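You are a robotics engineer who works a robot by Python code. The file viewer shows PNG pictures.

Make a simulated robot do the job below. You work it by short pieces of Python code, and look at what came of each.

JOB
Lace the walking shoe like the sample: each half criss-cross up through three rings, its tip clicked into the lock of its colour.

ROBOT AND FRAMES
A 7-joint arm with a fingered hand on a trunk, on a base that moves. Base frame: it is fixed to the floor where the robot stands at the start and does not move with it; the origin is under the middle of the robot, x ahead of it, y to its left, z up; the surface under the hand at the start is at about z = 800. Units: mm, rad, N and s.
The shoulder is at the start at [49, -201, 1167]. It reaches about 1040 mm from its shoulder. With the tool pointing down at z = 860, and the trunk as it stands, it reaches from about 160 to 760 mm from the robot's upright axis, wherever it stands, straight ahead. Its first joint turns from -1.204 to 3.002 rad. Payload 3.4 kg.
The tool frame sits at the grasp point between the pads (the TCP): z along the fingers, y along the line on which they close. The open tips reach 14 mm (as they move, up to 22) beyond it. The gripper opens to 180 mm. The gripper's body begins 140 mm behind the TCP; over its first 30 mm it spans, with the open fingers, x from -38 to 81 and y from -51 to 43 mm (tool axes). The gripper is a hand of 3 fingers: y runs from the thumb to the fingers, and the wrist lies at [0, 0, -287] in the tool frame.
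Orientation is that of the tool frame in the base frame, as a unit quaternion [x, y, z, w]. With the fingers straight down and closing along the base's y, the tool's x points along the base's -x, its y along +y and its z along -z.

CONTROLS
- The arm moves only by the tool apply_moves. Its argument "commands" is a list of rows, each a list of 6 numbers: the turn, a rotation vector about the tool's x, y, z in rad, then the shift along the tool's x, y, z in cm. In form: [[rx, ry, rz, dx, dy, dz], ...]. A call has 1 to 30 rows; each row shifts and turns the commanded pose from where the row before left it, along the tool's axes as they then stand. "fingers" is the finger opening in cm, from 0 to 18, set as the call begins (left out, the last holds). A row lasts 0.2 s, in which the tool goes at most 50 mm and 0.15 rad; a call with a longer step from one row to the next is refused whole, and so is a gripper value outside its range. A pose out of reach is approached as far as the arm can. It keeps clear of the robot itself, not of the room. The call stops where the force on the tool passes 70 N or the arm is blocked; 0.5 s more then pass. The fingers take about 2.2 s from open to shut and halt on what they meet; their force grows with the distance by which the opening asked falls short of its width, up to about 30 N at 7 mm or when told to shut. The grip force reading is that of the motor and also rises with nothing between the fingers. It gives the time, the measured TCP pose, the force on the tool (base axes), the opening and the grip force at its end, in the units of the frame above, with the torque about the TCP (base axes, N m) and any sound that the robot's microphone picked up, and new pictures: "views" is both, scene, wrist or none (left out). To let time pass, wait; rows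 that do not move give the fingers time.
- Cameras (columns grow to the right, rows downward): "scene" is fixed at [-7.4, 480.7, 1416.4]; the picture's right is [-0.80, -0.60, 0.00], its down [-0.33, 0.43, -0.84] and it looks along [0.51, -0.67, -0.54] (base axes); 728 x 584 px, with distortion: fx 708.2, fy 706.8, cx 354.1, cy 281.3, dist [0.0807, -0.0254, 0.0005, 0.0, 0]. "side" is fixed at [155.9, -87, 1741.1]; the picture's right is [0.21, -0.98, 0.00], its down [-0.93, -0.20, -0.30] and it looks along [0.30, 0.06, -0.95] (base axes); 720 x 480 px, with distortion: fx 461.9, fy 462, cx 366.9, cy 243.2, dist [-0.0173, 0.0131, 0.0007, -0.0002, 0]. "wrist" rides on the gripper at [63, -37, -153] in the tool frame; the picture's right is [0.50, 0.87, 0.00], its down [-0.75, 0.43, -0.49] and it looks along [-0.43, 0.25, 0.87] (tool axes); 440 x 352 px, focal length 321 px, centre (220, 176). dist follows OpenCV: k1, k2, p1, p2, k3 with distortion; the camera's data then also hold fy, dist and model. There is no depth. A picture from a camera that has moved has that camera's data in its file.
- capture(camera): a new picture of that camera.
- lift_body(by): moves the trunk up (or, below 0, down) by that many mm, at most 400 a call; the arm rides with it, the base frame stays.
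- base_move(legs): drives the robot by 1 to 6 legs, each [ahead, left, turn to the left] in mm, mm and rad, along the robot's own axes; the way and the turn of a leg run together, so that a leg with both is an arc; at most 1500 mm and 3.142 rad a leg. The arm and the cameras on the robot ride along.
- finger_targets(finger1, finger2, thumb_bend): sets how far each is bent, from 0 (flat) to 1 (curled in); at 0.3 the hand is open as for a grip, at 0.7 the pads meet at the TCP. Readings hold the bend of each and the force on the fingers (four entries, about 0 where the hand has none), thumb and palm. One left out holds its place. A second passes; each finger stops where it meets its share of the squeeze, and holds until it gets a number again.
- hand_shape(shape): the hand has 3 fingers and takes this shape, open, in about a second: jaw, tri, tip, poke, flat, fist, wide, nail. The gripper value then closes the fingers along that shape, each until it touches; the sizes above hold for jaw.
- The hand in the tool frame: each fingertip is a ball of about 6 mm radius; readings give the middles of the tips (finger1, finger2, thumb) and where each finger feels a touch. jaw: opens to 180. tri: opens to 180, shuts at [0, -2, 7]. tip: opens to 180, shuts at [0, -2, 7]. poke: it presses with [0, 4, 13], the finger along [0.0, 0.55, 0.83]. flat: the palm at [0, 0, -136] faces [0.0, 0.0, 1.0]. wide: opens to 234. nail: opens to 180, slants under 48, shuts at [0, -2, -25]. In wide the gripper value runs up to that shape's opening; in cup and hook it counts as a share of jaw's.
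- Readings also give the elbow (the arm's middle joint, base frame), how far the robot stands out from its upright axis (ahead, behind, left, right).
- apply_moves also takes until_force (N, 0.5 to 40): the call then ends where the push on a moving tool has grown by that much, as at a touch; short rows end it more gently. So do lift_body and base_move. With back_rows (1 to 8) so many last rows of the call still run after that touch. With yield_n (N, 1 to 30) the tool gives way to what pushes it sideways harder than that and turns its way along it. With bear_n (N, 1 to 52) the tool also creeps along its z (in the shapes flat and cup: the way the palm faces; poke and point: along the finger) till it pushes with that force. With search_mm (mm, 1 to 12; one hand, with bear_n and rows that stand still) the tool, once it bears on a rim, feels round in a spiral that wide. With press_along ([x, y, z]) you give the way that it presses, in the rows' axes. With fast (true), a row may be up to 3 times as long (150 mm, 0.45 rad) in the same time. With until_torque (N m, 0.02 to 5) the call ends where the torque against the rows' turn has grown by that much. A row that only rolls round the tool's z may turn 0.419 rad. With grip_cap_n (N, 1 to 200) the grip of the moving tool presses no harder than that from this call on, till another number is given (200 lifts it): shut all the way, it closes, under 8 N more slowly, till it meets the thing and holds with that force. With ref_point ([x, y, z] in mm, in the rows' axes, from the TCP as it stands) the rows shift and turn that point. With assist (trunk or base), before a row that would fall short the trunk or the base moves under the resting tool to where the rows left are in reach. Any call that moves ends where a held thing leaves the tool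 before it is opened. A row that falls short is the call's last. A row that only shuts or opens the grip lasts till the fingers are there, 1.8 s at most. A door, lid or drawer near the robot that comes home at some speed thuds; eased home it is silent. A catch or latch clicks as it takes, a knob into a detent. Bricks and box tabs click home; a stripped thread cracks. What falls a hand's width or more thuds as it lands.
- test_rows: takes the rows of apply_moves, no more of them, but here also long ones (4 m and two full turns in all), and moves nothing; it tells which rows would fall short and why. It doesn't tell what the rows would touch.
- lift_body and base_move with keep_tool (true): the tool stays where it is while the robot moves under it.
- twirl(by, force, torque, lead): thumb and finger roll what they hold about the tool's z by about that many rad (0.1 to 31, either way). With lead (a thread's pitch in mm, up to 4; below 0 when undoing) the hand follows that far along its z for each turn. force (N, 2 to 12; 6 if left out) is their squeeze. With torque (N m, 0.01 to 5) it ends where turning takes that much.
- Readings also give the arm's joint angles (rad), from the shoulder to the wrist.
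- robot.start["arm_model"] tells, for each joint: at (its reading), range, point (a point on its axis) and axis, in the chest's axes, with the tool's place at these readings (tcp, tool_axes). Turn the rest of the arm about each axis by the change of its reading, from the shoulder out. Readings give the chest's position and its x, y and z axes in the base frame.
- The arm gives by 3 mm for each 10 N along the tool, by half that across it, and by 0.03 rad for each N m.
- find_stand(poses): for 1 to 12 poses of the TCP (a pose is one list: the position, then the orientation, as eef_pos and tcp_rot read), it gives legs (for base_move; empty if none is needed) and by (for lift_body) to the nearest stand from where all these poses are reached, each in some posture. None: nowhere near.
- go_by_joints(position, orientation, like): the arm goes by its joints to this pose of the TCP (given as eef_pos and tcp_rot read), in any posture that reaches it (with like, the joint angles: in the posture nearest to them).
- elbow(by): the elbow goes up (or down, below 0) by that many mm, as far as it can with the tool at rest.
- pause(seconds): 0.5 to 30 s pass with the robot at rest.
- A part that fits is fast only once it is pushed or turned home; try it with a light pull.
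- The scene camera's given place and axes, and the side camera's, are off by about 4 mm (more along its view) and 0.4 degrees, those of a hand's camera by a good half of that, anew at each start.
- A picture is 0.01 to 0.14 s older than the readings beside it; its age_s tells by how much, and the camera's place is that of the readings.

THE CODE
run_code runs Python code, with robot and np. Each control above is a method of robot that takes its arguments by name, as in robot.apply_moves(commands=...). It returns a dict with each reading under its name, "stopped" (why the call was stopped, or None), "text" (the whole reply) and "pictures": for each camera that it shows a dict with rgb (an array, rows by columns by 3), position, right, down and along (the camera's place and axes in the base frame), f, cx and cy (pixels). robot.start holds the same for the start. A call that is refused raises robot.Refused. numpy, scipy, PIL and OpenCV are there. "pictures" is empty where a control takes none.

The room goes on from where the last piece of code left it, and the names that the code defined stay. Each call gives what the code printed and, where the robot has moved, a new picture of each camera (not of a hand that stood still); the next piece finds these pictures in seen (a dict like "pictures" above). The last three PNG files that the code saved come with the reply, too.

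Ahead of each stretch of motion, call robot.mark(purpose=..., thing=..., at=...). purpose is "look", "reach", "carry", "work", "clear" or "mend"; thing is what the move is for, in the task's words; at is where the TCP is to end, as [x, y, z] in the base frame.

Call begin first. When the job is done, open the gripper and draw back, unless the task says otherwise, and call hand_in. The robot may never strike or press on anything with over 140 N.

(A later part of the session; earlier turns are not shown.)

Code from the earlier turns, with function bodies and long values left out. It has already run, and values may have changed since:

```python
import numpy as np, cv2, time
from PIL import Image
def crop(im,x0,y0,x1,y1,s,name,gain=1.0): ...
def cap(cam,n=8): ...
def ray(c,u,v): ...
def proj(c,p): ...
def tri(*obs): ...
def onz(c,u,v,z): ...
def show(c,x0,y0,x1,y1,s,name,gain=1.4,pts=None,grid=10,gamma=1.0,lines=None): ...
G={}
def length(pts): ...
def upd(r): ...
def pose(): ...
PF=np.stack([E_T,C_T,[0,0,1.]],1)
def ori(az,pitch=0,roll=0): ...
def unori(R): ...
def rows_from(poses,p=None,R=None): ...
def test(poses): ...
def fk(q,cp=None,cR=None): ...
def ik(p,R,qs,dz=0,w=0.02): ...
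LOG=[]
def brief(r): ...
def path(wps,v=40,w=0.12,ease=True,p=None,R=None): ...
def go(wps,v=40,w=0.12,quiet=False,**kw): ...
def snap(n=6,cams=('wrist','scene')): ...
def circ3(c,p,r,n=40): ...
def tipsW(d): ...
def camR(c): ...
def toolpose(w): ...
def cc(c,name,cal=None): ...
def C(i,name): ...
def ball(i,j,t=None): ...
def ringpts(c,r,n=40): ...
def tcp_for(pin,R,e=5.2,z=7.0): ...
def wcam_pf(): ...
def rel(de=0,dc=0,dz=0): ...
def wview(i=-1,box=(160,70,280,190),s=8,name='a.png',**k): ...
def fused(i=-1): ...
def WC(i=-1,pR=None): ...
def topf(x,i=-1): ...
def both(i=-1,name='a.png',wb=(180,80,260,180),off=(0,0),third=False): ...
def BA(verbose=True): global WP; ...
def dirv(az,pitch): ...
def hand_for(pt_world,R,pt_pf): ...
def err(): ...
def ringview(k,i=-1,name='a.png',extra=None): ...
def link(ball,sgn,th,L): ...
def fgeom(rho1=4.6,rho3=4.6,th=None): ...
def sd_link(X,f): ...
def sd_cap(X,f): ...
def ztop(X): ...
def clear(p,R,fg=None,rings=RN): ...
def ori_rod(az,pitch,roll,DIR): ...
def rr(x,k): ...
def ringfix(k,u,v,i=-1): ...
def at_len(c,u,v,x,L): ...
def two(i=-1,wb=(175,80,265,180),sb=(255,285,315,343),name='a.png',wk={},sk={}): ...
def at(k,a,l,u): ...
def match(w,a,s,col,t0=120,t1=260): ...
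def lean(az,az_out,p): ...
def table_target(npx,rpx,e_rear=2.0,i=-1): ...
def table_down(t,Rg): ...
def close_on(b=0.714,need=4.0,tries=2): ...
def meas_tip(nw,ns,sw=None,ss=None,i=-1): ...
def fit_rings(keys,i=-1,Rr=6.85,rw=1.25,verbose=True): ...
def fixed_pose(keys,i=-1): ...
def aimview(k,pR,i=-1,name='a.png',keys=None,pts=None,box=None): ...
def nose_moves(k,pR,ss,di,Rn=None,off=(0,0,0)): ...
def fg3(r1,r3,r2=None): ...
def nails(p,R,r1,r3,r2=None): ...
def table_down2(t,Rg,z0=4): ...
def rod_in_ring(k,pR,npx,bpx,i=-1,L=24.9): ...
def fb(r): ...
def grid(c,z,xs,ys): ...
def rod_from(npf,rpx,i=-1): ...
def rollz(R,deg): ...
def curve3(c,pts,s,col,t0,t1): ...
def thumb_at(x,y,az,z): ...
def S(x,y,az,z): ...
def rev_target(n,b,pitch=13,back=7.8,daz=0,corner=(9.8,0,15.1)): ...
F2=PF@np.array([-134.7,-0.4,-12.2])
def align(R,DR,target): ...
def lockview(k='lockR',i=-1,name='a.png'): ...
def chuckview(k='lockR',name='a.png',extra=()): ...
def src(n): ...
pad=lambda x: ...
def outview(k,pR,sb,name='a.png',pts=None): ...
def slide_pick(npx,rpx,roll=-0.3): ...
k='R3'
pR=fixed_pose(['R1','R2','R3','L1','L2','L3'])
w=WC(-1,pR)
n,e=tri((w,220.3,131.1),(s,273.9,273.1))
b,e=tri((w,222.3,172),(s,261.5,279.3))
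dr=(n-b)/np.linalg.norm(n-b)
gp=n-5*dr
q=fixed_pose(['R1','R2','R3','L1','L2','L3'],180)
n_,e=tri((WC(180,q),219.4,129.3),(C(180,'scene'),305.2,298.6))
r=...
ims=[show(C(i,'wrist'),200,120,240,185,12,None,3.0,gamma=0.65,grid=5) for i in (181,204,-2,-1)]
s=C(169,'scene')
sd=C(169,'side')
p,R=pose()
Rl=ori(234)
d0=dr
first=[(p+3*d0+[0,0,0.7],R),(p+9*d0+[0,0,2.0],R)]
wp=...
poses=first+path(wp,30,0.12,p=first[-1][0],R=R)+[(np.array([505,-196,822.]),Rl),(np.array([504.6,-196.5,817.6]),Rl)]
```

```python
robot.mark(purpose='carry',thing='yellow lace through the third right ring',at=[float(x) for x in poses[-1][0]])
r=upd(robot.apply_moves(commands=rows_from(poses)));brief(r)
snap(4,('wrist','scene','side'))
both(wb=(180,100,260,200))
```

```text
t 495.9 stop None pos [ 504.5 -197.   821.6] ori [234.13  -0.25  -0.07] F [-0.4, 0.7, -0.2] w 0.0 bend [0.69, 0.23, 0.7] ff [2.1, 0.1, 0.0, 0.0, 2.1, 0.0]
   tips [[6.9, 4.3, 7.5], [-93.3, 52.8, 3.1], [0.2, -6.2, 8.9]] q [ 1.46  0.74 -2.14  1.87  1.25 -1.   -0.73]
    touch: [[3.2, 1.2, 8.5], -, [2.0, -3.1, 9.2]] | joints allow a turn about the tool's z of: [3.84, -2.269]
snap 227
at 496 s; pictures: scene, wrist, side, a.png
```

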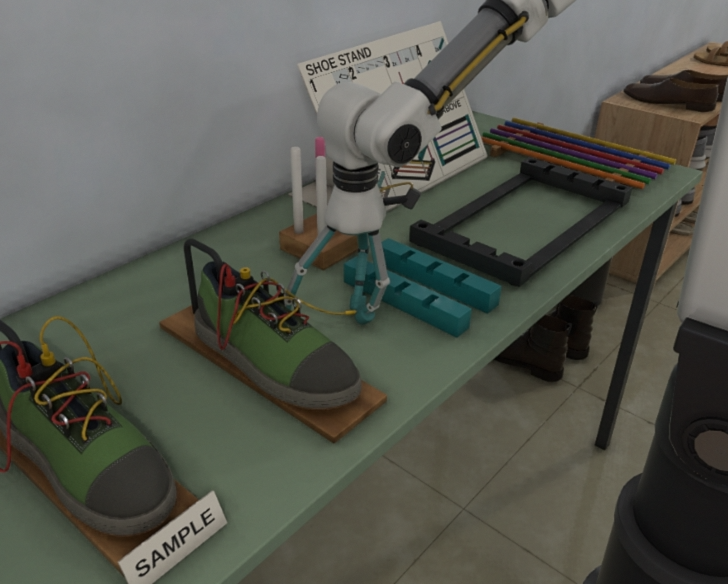

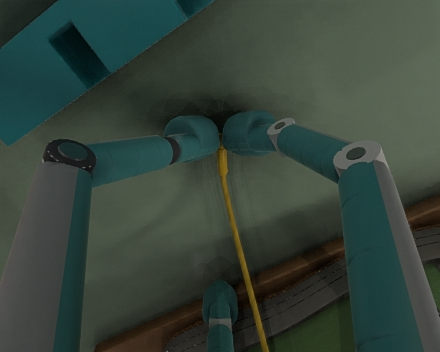

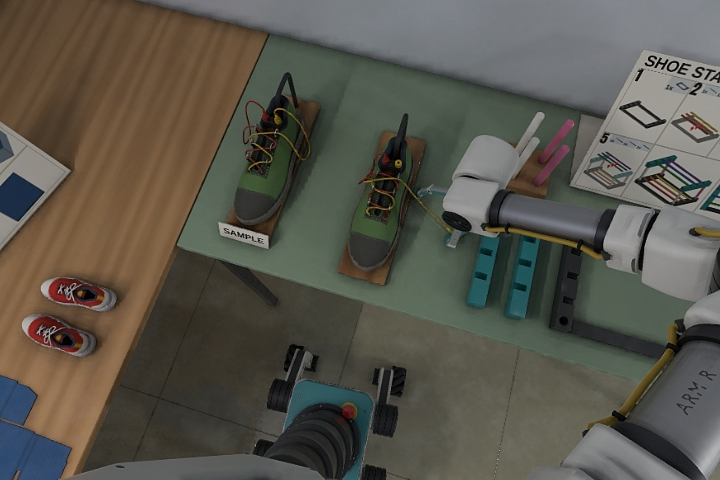

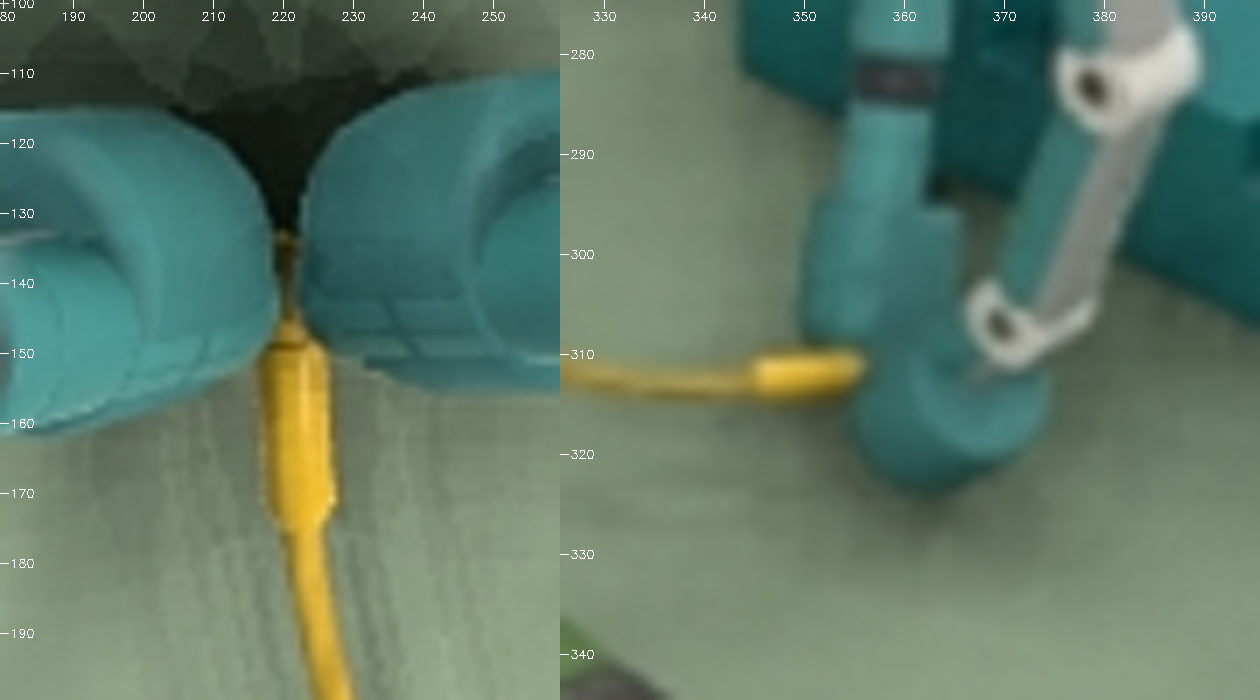

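```python
p,R=pose()
r=upd(robot.apply_moves(commands=rows_from([(p+[0.8,1.5,-2.5],R),(p+[1.3,2.5,-4.3],R)])))
robot.mark(purpose='reach',thing='yellow tip by its sleeve, from the other side',at=[508.,-189.,816.])
r=upd(robot.finger_targets(finger1=0.665,thumb_bend=0.665));brief(r)
snap(6,('wrist','scene'))
both(wb=(180,100,260,210))
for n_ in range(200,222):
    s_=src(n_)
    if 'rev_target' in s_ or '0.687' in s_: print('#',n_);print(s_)
```

```text
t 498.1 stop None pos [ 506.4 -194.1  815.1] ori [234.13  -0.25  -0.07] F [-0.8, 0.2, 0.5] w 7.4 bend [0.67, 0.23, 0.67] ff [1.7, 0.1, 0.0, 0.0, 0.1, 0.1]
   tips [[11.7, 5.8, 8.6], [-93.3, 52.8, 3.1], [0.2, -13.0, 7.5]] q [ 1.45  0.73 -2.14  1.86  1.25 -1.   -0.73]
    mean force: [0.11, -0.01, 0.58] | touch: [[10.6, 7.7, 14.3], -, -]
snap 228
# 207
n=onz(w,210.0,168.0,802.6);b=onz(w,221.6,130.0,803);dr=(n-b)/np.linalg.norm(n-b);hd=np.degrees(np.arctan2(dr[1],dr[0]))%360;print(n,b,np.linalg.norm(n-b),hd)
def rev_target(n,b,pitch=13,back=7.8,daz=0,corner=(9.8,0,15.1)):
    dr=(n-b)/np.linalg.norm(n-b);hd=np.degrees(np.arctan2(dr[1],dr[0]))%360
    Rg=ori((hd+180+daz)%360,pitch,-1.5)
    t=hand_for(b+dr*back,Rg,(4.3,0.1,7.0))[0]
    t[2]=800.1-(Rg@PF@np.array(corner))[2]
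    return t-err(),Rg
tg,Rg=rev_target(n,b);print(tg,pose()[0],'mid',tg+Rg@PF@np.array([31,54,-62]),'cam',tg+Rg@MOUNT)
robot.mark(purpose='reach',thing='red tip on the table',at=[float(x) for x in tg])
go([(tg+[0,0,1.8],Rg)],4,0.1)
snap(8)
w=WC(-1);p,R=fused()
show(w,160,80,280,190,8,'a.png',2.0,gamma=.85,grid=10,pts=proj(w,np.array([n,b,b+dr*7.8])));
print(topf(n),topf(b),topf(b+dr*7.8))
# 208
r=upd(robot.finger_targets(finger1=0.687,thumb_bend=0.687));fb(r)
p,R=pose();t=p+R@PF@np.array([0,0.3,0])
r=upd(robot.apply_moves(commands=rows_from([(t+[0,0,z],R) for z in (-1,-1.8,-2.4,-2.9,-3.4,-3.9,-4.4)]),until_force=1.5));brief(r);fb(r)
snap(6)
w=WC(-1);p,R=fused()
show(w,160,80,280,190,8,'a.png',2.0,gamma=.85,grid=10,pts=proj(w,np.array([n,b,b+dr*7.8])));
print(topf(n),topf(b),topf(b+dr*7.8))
at 499 s; pictures: scene, wrist, side, a.png
```

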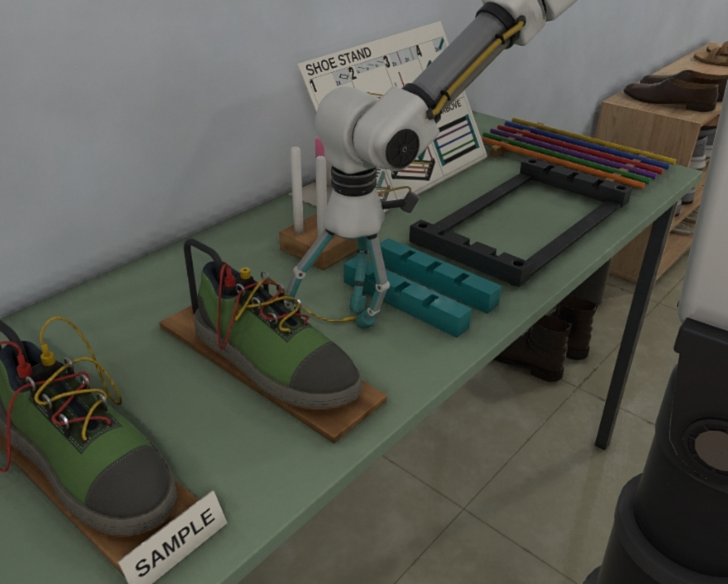

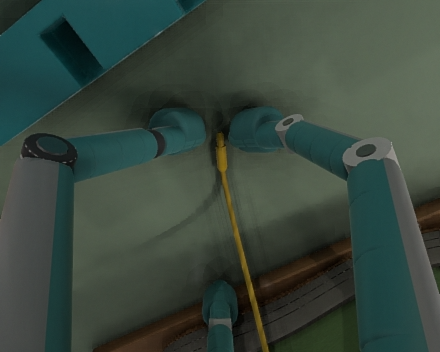

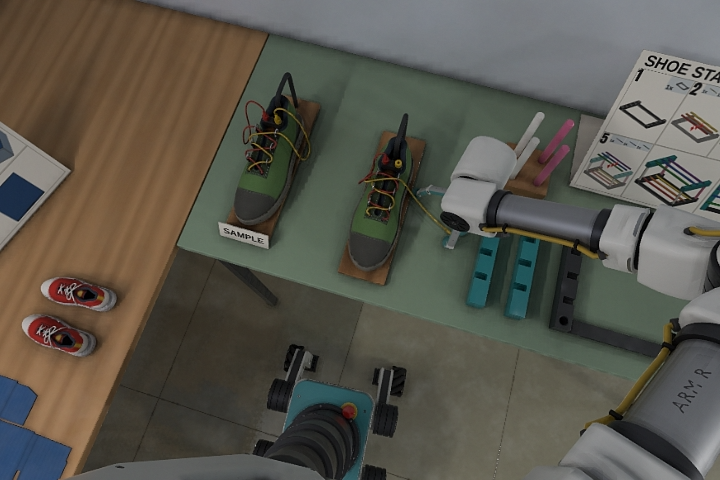

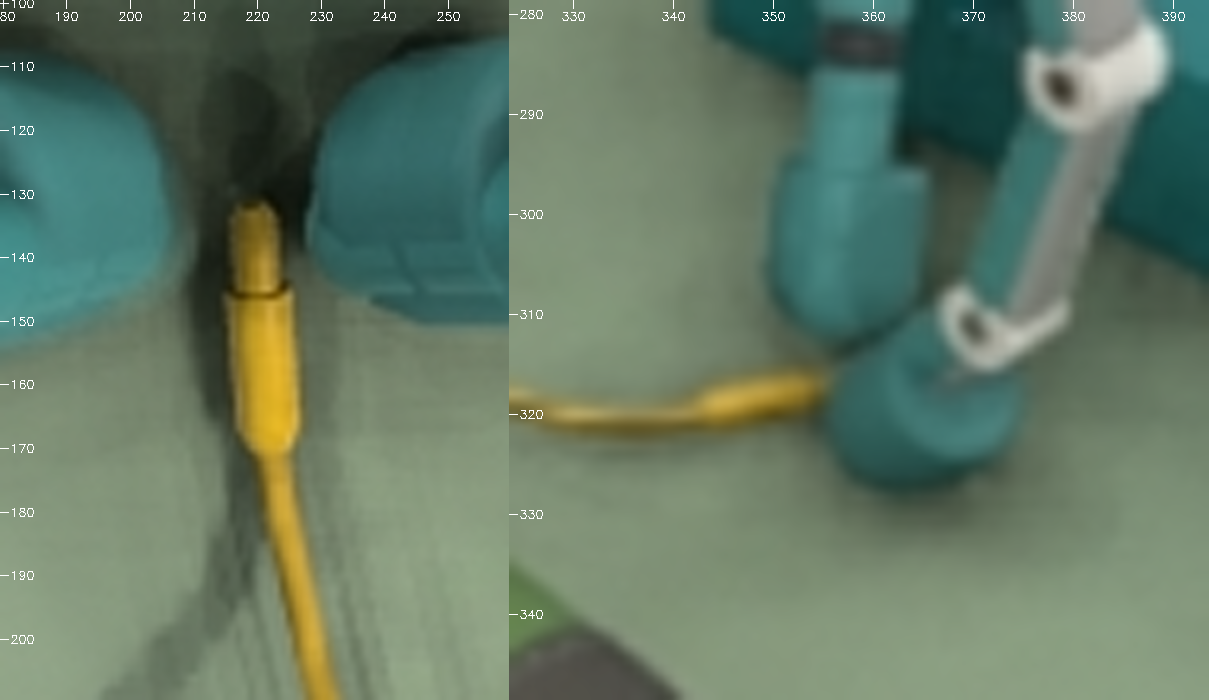

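```python
import re
allsrc=[]
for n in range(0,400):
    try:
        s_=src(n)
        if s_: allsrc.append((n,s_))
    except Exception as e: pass
print(len(allsrc))
def finddef(name):
    out=None
    for n,s_ in allsrc:
        m=re.search(r'^def '+name+r'\(.*?(?=^\S)',s_+'\nX',re.S|re.M)
        if m: out=(n,m.group(0))
    return out
for nm in 'pose upd brief fb ori unori align hand_for rows_from path go test rel snap fused err WC C topf show two wview lockview chuckview clear fg3 nails ztop'.split():
    o=finddef(nm)
    print(o[1] if o else nm+' ??\n',end='')
```

```text
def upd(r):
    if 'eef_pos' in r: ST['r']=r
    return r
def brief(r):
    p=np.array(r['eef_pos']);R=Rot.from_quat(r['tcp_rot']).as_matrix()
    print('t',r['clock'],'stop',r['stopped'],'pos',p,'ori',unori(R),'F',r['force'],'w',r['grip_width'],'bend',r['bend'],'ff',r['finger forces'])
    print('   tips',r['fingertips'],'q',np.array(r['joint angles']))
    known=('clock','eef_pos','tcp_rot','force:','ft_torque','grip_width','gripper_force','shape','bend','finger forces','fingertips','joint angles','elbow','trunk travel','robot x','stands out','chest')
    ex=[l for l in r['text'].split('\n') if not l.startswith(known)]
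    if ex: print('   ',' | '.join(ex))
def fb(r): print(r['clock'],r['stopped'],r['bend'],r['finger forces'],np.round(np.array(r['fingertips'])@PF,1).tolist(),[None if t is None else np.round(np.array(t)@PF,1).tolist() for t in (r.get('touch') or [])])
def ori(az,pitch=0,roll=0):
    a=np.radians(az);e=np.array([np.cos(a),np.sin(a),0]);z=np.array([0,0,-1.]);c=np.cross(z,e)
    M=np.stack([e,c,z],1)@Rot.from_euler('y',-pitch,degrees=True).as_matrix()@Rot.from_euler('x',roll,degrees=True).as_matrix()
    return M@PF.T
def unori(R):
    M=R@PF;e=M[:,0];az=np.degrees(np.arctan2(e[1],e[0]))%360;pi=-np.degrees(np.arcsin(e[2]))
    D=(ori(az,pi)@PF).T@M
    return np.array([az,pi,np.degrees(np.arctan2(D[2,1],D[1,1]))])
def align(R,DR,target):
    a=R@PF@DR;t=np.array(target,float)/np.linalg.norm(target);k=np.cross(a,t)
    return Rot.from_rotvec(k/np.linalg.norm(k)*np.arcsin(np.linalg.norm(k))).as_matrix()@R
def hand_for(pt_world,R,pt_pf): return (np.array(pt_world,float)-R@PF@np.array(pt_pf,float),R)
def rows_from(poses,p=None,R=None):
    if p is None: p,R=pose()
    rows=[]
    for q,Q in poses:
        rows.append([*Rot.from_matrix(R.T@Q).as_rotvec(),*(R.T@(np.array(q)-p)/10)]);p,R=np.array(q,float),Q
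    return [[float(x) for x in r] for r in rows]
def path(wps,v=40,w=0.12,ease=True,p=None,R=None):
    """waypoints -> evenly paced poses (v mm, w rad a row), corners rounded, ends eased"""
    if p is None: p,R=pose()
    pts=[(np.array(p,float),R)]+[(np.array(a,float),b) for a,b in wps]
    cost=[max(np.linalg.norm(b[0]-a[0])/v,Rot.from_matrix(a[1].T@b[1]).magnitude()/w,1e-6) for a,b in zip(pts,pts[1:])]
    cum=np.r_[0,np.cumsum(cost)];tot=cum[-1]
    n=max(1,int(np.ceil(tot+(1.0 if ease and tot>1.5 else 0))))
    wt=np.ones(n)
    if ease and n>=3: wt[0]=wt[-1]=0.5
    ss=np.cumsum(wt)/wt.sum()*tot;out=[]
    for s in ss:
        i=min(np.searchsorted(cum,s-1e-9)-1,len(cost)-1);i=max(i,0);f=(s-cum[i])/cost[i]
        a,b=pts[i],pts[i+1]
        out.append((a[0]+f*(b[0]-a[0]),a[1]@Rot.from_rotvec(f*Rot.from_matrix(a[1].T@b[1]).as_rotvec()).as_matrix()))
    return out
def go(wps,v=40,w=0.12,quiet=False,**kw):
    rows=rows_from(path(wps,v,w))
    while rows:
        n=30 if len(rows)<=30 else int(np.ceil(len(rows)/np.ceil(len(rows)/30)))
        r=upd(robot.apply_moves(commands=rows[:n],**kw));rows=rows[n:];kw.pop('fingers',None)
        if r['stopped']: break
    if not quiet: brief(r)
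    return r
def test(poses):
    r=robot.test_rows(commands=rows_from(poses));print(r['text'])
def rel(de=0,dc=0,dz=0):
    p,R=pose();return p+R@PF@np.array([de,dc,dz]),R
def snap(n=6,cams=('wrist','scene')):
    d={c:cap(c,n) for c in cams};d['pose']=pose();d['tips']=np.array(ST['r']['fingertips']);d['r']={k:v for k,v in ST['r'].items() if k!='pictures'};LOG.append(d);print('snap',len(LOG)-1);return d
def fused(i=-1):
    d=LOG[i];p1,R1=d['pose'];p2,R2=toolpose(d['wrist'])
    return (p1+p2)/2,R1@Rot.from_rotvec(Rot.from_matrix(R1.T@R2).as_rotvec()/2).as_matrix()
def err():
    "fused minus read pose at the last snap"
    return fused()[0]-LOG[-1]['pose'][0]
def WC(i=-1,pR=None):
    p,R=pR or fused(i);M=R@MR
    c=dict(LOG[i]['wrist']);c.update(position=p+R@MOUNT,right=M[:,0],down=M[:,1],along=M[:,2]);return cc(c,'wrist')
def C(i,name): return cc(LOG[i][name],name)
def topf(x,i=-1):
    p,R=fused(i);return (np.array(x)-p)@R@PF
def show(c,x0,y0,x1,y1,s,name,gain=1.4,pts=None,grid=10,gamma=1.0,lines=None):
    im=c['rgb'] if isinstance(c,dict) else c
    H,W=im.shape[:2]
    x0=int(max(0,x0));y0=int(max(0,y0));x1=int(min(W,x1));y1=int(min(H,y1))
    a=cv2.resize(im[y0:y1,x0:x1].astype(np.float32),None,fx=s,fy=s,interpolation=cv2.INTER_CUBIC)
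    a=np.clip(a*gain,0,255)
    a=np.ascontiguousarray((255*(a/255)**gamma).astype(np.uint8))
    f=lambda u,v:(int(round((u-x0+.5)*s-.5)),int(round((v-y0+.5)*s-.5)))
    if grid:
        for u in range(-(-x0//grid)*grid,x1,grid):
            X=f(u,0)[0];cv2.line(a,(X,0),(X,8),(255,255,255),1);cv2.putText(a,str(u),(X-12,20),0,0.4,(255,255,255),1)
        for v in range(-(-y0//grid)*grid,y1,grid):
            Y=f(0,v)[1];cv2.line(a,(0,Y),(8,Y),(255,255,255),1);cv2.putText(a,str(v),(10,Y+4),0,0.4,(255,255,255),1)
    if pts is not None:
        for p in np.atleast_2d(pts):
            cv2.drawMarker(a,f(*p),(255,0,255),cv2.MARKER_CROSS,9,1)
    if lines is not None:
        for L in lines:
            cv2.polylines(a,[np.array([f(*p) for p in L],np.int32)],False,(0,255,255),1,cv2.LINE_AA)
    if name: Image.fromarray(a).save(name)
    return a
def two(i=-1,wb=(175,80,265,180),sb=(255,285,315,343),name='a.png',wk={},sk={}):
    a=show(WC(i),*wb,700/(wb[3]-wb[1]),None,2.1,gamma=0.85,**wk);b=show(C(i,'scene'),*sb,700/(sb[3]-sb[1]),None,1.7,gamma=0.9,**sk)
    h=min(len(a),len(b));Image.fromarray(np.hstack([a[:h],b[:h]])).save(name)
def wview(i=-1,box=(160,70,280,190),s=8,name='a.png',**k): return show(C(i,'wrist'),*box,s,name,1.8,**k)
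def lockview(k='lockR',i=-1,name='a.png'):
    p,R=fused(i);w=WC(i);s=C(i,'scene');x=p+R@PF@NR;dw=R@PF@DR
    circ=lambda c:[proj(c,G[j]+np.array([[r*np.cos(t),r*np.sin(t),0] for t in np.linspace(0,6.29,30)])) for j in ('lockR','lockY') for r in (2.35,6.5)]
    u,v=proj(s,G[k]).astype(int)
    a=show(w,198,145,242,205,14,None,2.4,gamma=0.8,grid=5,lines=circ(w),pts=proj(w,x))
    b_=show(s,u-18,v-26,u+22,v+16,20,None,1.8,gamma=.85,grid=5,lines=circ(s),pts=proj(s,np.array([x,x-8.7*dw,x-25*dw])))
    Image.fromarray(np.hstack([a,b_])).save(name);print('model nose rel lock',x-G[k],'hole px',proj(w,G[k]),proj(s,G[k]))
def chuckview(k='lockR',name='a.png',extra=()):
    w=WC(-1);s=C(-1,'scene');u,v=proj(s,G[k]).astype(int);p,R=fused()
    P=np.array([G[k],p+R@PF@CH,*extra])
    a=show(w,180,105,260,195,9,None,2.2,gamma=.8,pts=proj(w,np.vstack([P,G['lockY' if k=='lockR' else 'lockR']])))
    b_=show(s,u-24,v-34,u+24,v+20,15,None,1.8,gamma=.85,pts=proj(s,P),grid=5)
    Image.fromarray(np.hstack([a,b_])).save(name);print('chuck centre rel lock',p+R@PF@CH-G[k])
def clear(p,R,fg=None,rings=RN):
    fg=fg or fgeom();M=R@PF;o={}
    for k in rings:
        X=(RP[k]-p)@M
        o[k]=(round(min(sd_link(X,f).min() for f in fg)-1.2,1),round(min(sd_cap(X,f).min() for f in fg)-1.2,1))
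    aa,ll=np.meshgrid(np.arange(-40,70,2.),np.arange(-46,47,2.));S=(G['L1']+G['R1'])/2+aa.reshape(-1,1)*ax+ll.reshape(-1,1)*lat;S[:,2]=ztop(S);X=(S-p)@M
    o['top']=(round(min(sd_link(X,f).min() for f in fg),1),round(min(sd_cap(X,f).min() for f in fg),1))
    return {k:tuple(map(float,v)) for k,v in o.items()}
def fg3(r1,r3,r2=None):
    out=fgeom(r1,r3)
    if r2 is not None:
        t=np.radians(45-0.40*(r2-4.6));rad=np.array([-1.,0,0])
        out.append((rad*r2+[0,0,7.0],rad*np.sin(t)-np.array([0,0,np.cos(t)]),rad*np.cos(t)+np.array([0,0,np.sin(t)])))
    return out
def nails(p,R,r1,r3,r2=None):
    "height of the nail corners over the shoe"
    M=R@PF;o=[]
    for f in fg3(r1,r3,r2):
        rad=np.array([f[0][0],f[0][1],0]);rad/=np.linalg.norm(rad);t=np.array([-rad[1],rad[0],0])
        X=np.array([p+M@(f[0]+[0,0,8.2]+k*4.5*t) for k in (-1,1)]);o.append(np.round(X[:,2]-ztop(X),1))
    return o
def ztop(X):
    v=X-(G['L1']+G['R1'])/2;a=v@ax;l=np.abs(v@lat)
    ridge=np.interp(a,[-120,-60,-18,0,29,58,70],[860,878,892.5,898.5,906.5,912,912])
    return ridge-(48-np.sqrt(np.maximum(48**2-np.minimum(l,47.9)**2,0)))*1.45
at 499 s; pictures: none, as the robot has not moved
```

```python
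w=WC(228)
n=onz(w,219.3,131,802.9);b=onz(w,222.3,171,802.9);dr=(n-b)/np.linalg.norm(n-b);hd=np.degrees(np.arctan2(dr[1],dr[0]))%360
print(n,b,np.linalg.norm(n-b),hd)
tg,Rg=rev_target(n,b);print(tg,unori(Rg),pose()[0],unori(pose()[1]))
show(w,140,70,300,230,5,'a.png',2.0,gamma=.85,grid=10,pts=proj(w,np.array([n,b])));
show(C(228,'scene'),0,0,728,584,1.5,'b.png',1.3,grid=50);
sd=cc(cap('side',8),'side');show(sd,280,80,620,330,3.5,'c.png',1.4,grid=20);
```

```text
[ 501.11 -200.76  802.9 ] [ 514.47 -179.37  802.9 ] 25.218348357258183 238.02120452477496
[ 509.   -188.01  817.2 ] [58.02 13.   -1.5 ] [ 506.4 -194.1  815.1] [234.13  -0.25  -0.07]
at 499 s; pictures: a.png, b.png, c.png
```

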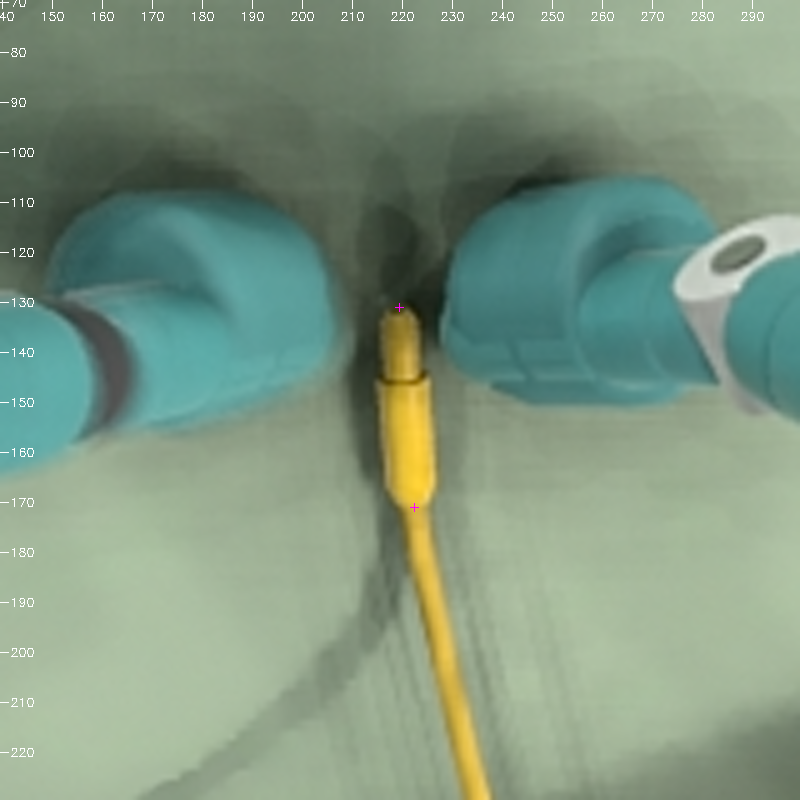

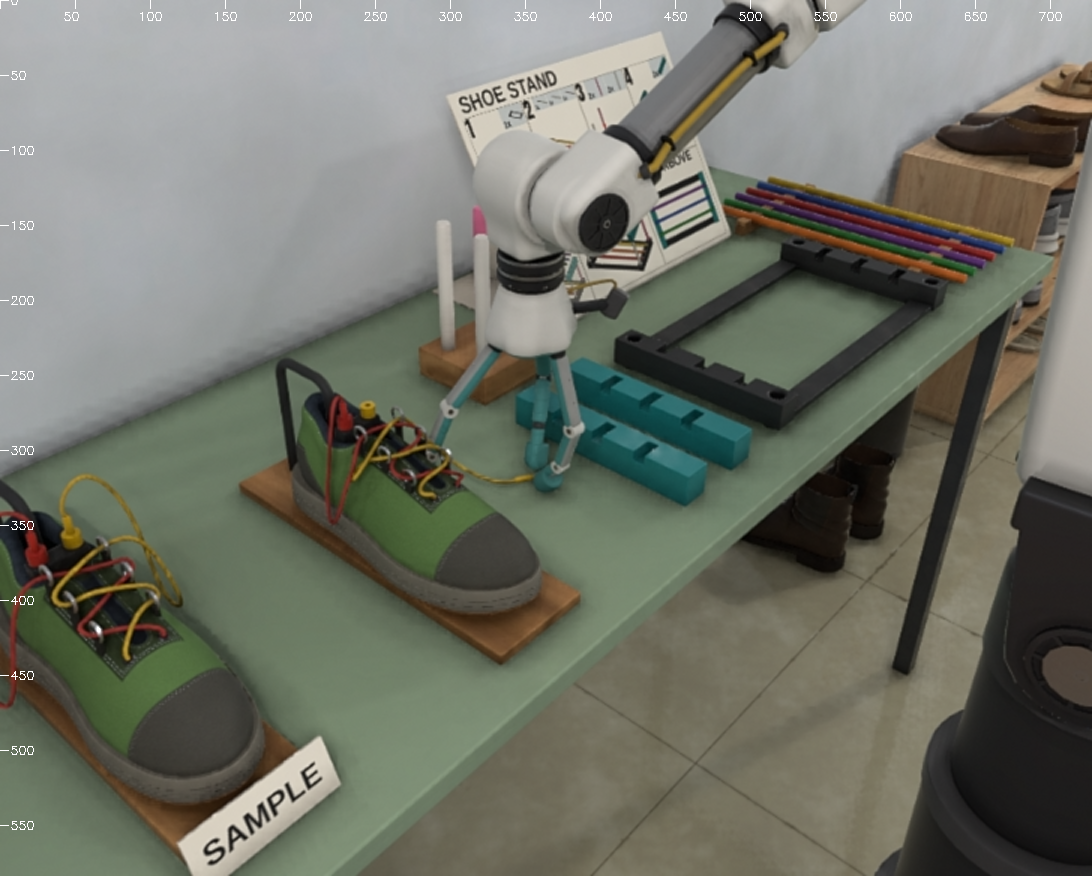

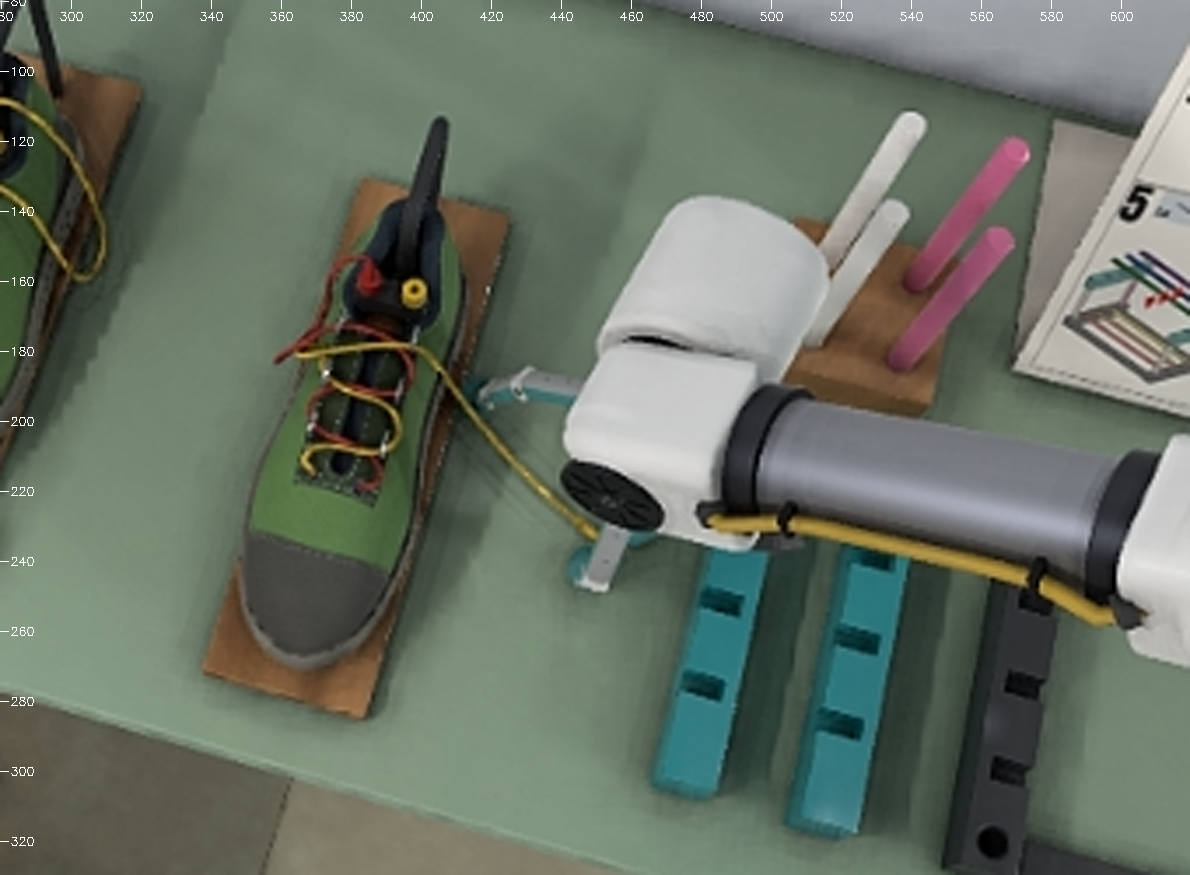

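```python
p,R=pose()
robot.mark(purpose='reach',thing='yellow tip by its sleeve, from the other side',at=[float(x) for x in tg])
wps=[(p+[0,0,14],ori(233)),(np.array([507,-193,852.]),ori(218)),(np.array([507,-191,860.]),ori(150)),(np.array([508.5,-189,856.]),ori(85,4)),(np.array([509,-188,848.]),ori(60,11,-1))]
test(wps)
r=go(wps,14,0.145,grip_cap_n=12);fb(r)
r=upd(robot.finger_targets(finger2=0.03));fb(r)
snap(8)
w=WC(-1)
show(w,150,110,290,250,6,'a.png',2.0,gamma=.85,grid=10,pts=proj(w,np.array([n,b])));
p,R=fused();print('f2 now',p+R@F2,'f2 at tg',tg+Rg@F2)
```

```text
every row is in reach
fingertips at the last pose, as now bent (base frame): [[521.0, -190.0, 839.0], [455.0, -279.0, 865.0], [500.0, -176.0, 838.0]]
t 504.0 stop None pos [ 508.4 -188.6  846.7] ori [59.72 10.79 -0.92] F [0.3, 0.0, 0.5] w 12.3 bend [0.66, 0.23, 0.66] ff [0.0, 0.0, 0.1, 0.0, 0.0, 0.0]
   tips [[13.0, 7.9, 6.2], [-93.3, 52.8, 3.1], [0.3, -15.8, 7.7]] q [ 1.3   0.66 -1.85  1.81  1.25 -1.39  2.29]
    joints allow a turn about the tool's z of: [0.698, -5.236]
504.0 None [0.66, 0.23, 0.66] [0.0, 0.0, 0.1, 0.0, 0.0, 0.0] [[7.3, 13.3, 6.2], [-107.2, -0.9, 3.1], [8.2, -13.5, 7.7]] []
505.0 None [0.66, 0.03, 0.66] [0.1, 0.1, 0.0, 0.0, 0.0, 0.1] [[7.3, 13.3, 6.2], [-134.0, 0.3, -12.0], [8.2, -13.5, 7.7]] []
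snap 229
f2 now [ 442.36 -300.16  884.22] f2 at tg [ 440.33 -296.64  859.38]
at 505 s; pictures: scene, wrist, side, a.png
```

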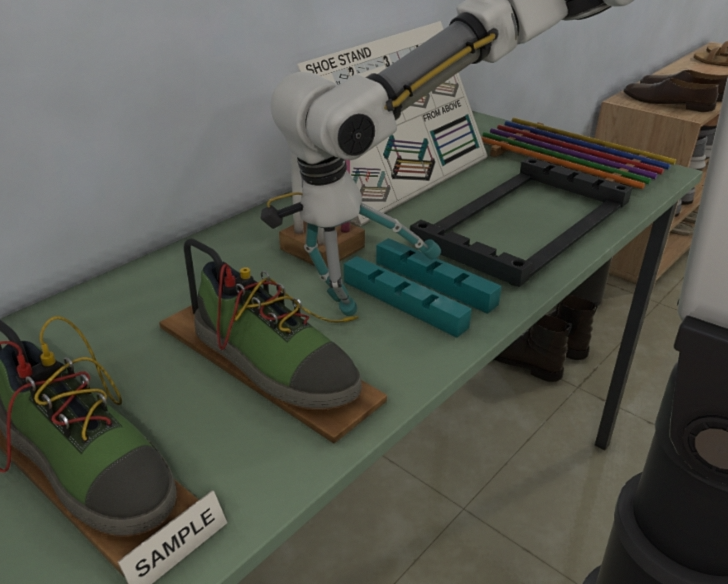

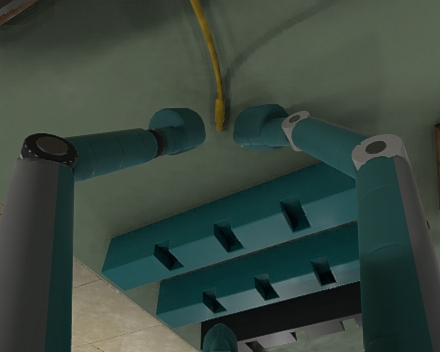

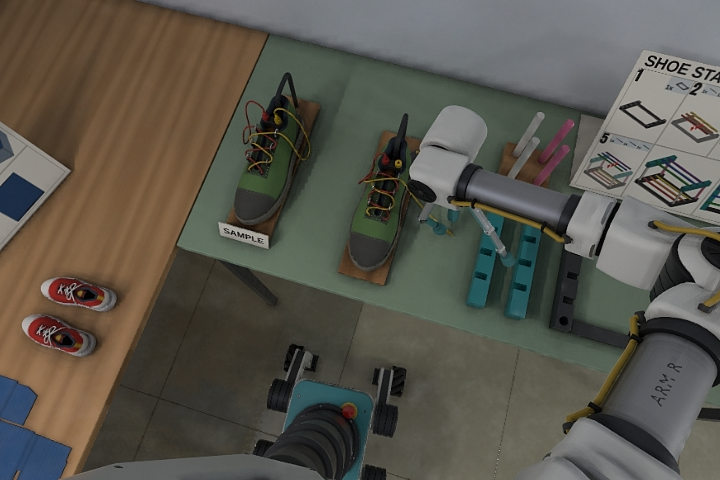

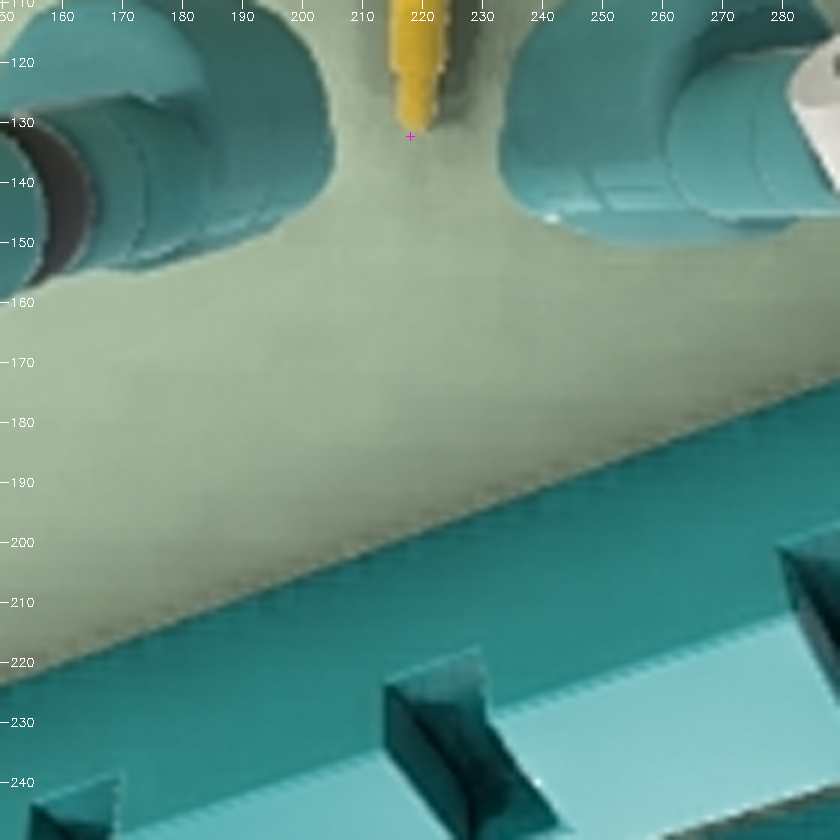

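```python
tg,Rg=rev_target(n,b);print(tg)
r=go([(tg+[0,0,10],Rg),(tg+[0,0,1.8],Rg)],8,0.1)
snap(8)
w=WC(-1);p,R=fused()
show(w,160,80,280,190,8,'a.png',2.0,gamma=.85,grid=10,pts=proj(w,np.array([n,b,b+dr*7.8])));
print(topf(n),topf(b),topf(b+dr*7.8))
```

```text
[ 508.59 -188.28  816.83]
t 506.4 stop None pos [ 508.  -189.4  818.8] ori [58.12 12.88 -1.6 ] F [-0.4, 0.3, 0.3] w 12.3 bend [0.66, 0.03, 0.66] ff [0.0, 0.0, 0.0, 0.1, 0.0, 0.1]
   tips [[13.0, 7.9, 6.2], [-115.9, 67.6, -13.0], [0.3, -15.8, 7.7]] q [ 1.28  0.61 -1.89  1.73  1.24 -1.38  2.31]
    joints allow a turn about the tool's z of: [0.698, -5.236]
snap 230
[-9.44 -0.35 18.44] [15.14 -0.17 12.84] [ 7.54 -0.23 14.57]
at 506 s; pictures: scene, wrist, side, a.png
```

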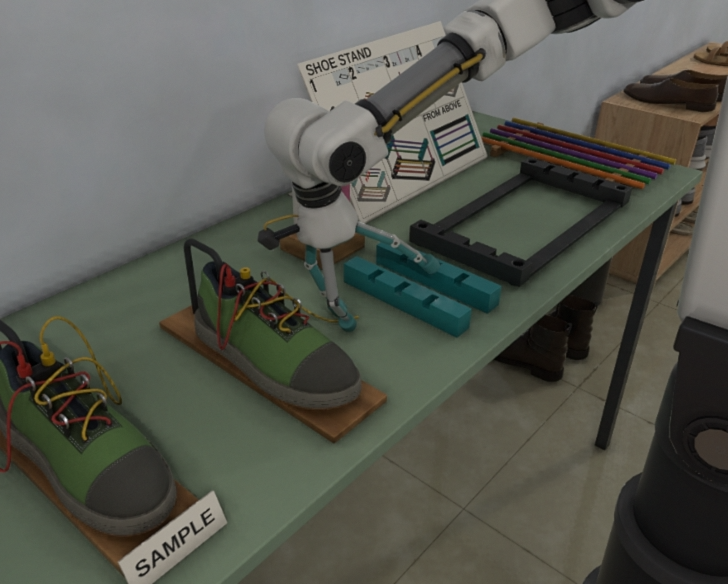

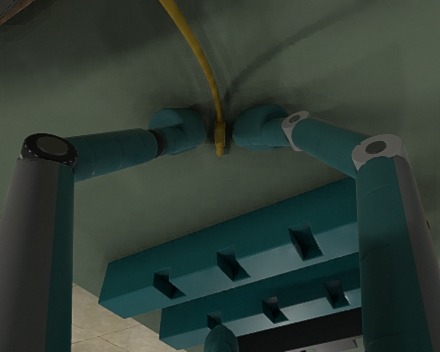

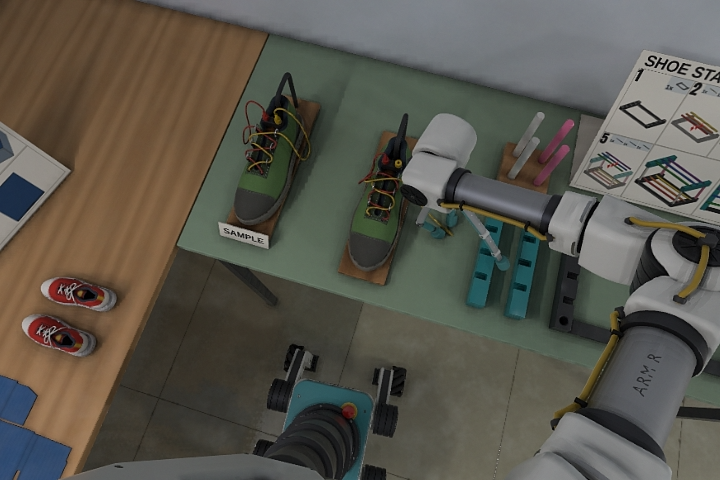

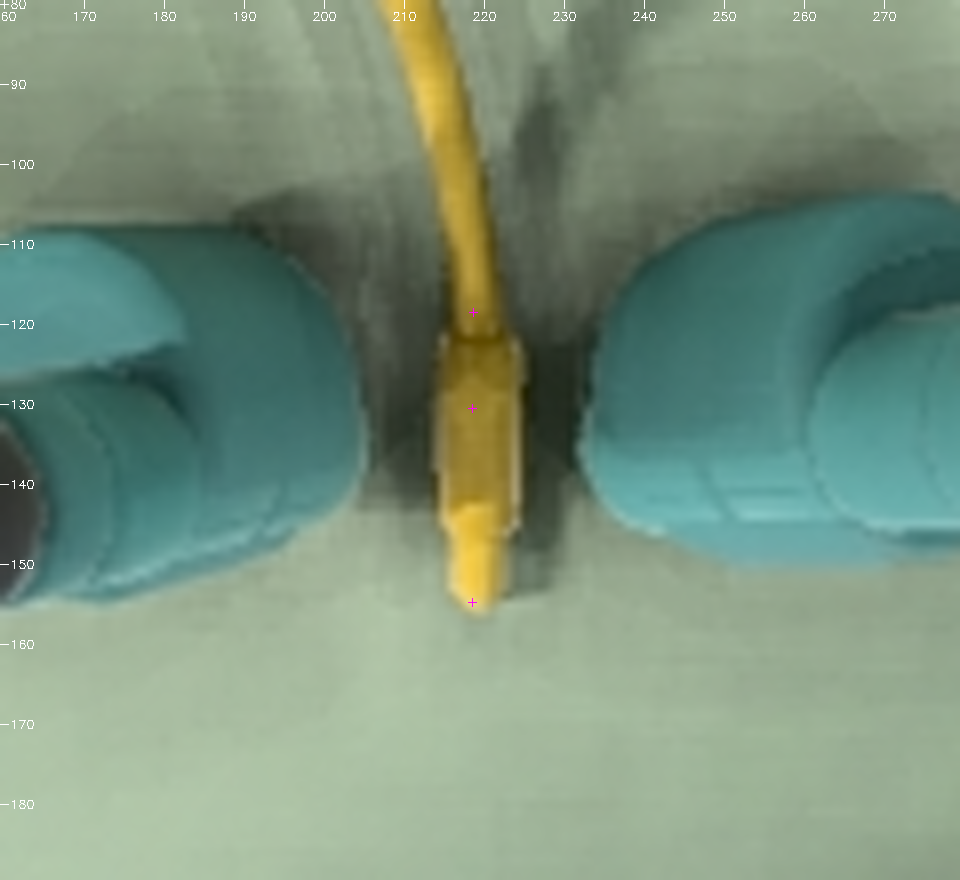

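```python
for i in range(128,146):
    p_,R_=LOG[i]['pose'];print(i,LOG[i]['r']['clock'],p_.round(1),unori(R_).round(1),LOG[i]['r']['bend'],LOG[i]['r']['finger forces'][:3])
```

```text
128 303.3 [604.6  66.9 814.7] [170.7   0.3  -1.5] [0.67, 0.03, 0.67] [0.0, 0.1, 0.0]
129 304.8 [605.2  65.6 819.8] [155.2  12.7  -1.6] [0.67, 0.03, 0.67] [0.0, 0.1, 0.1]
130 308.0 [606.6  66.5 816.1] [155.2  12.7  -1.7] [0.68, 0.03, 0.69] [0.1, 0.1, 0.0]
131 310.1 [605.4  65.2 815.9] [155.2  12.7  -1.7] [0.71, 0.03, 0.71] [4.8, 0.0, 0.0]
132 311.6 [604.6  63.9 849.9] [149.9   9.1  -0.7] [0.71, 0.03, 0.71] [4.7, 0.1, 0.1]
133 316.1 [582.3 -44.9 968.6] [ 83.9 -70.    0.3] [0.71, 0.03, 0.71] [4.8, 0.0, 0.0]
134 316.1 [582.3 -44.9 968.6] [ 83.9 -70.    0.3] [0.71, 0.03, 0.71] [4.8, 0.0, 0.0]
135 317.7 [584.6 -44.  947.3] [100.1 -68.  -17.1] [0.71, 0.03, 0.71] [4.7, 0.0, 0.1]
136 318.7 [582.2 -45.8 944.8] [100.1 -68.  -17.1] [0.71, 0.03, 0.71] [4.8, 0.0, 0.0]
137 320.9 [583.6 -46.9 939.8] [100.5 -68.  -17.3] [0.71, 0.03, 0.71] [4.8, 0.0, 0.0]
138 323.2 [582.7 -47.6 931.8] [100.3 -68.  -17.1] [0.71, 0.03, 0.71] [0.0, 0.0, 0.0]
139 323.2 [582.7 -47.6 931.8] [100.3 -68.  -17.1] [0.71, 0.03, 0.71] [0.0, 0.0, 0.0]
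140 329.4 [582.2 -26.5 975.3] [120.2   0.2  -0.1] [0.62, 0.59, 0.62] [0.1, 0.0, 0.0]
141 331.7 [582.4 -27.5 949.9] [119.7   0.1   0.1] [0.65, 0.65, 0.65] [0.0, 0.0, 0.0]
142 333.1 [582.3 -27.5 950.1] [119.7   0.1   0.1] [0.69, 0.69, 0.7] [3.7, 3.6, 0.0]
143 335.8 [581.9 -32.8 944.2] [119.7   0.    0.1] [0.69, 0.7, 0.7] [3.7, 2.9, 0.0]
144 336.7 [583.  -31.8 943.9] [119.7   0.1   0.1] [0.67, 0.67, 0.67] [0.0, 0.1, 0.0]
145 336.7 [583.  -31.8 943.9] [119.7   0.1   0.1] [0.67, 0.67, 0.67] [0.0, 0.1, 0.0]
at 506 s; pictures: none, as the robot has not moved
```

```python
ims=[show(WC(i),195,110,245,175,6,None,2.0,gamma=.85,grid=10) for i in (129,130,131,132,230)]
Image.fromarray(np.hstack(ims)).save('a.png')
w=WC(230);n2=onz(w,218.9,155.5,802.6);b2=onz(w,219.8,120.0,803);print(n2,b2,np.linalg.norm(n2-b2),topf(n2),topf(b2))
w9=WC(129);print(topf(onz(w9,219,158,802.6),129))
```

```text
[ 500.9  -201.53  802.6 ] [ 514.55 -180.43  803.  ] 25.132513551383443 [-10.12  -0.13  18.9 ] [14.29  0.46 12.95]
[-12.71  -0.09  20.77]
at 506 s; pictures: a.png
```

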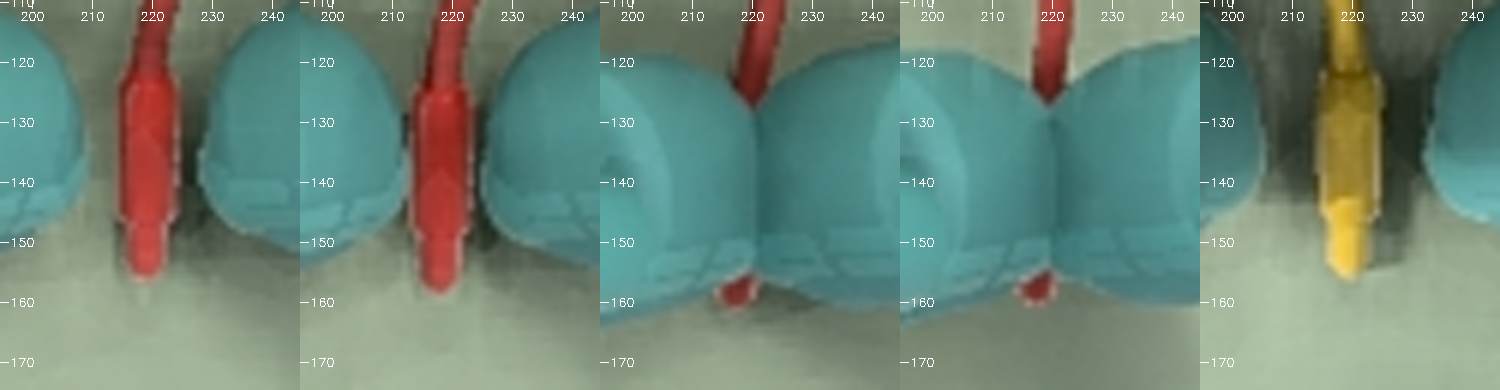

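```python
r=upd(robot.finger_targets(finger1=0.687,thumb_bend=0.687));fb(r)
p,R=pose();t=p+R@PF@np.array([0.3,0.3,0])
r=upd(robot.apply_moves(commands=rows_from([(t+[0,0,z],R) for z in (-1,-1.8,-2.4,-2.9,-3.4,-3.9,-4.4)]),until_force=1.5));brief(r);fb(r)
snap(6)
ims=[show(WC(i),195,110,245,175,10,None,2.0,gamma=.85,grid=10) for i in (130,-1)]
Image.fromarray(np.hstack(ims)).save('a.png')
print(LOG[130]['r']['force'],LOG[130]['r']['finger forces'])
```

```text
507.2 None [0.68, 0.03, 0.68] [0.0, 0.0, 0.0, 0.1, 0.0, 0.1] [[5.4, 10.8, 6.8], [-134.2, 0.6, -13.0], [5.2, -10.2, 6.2]] []
t 509.1 stop stopped in row 7: the force on the tool changed by as much as was asked; the commanded pose now lies on the row's line, as far along as the tool got pos [ 509.2 -186.7  815.2] ori [58.12 12.88 -1.6 ] F [-0.1, 0.2, 3.4] w 3.8 bend [0.68, 0.03, 0.68] ff [0.0, 0.0, 0.0, 0.2, 2.5, 0.1]
   tips [[10.1, 6.6, 6.8], [-115.9, 67.6, -13.0], [-0.6, -11.4, 6.2]] q [ 1.27  0.6  -1.89  1.72  1.24 -1.37  2.31]
    touch: [-, -, [3.6, -11.5, 14.6]] | joints allow a turn about the tool's z of: [0.698, -5.236] | stopped in row 7: the force on the tool changed by as much as was asked; the commanded pose now lies on the row's line, as far along as the tool got
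509.1 stopped in row 7: the force on the tool changed by as much as was asked; the commanded pose now lies on the row's line, as far along as the tool got [0.68, 0.03, 0.68] [0.0, 0.0, 0.0, 0.2, 2.5, 0.1] [[5.4, 10.8, 6.8], [-134.2, 0.6, -13.0], [5.2, -10.2, 6.2]] [None, None, [8.9, -8.2, 14.6]]
snap 231
[0.8, 0.7, 3.9] [0.1, 0.1, 0.0, 0.0, 3.1, 0.0]
at 509 s; pictures: scene, wrist, side, a.png
```

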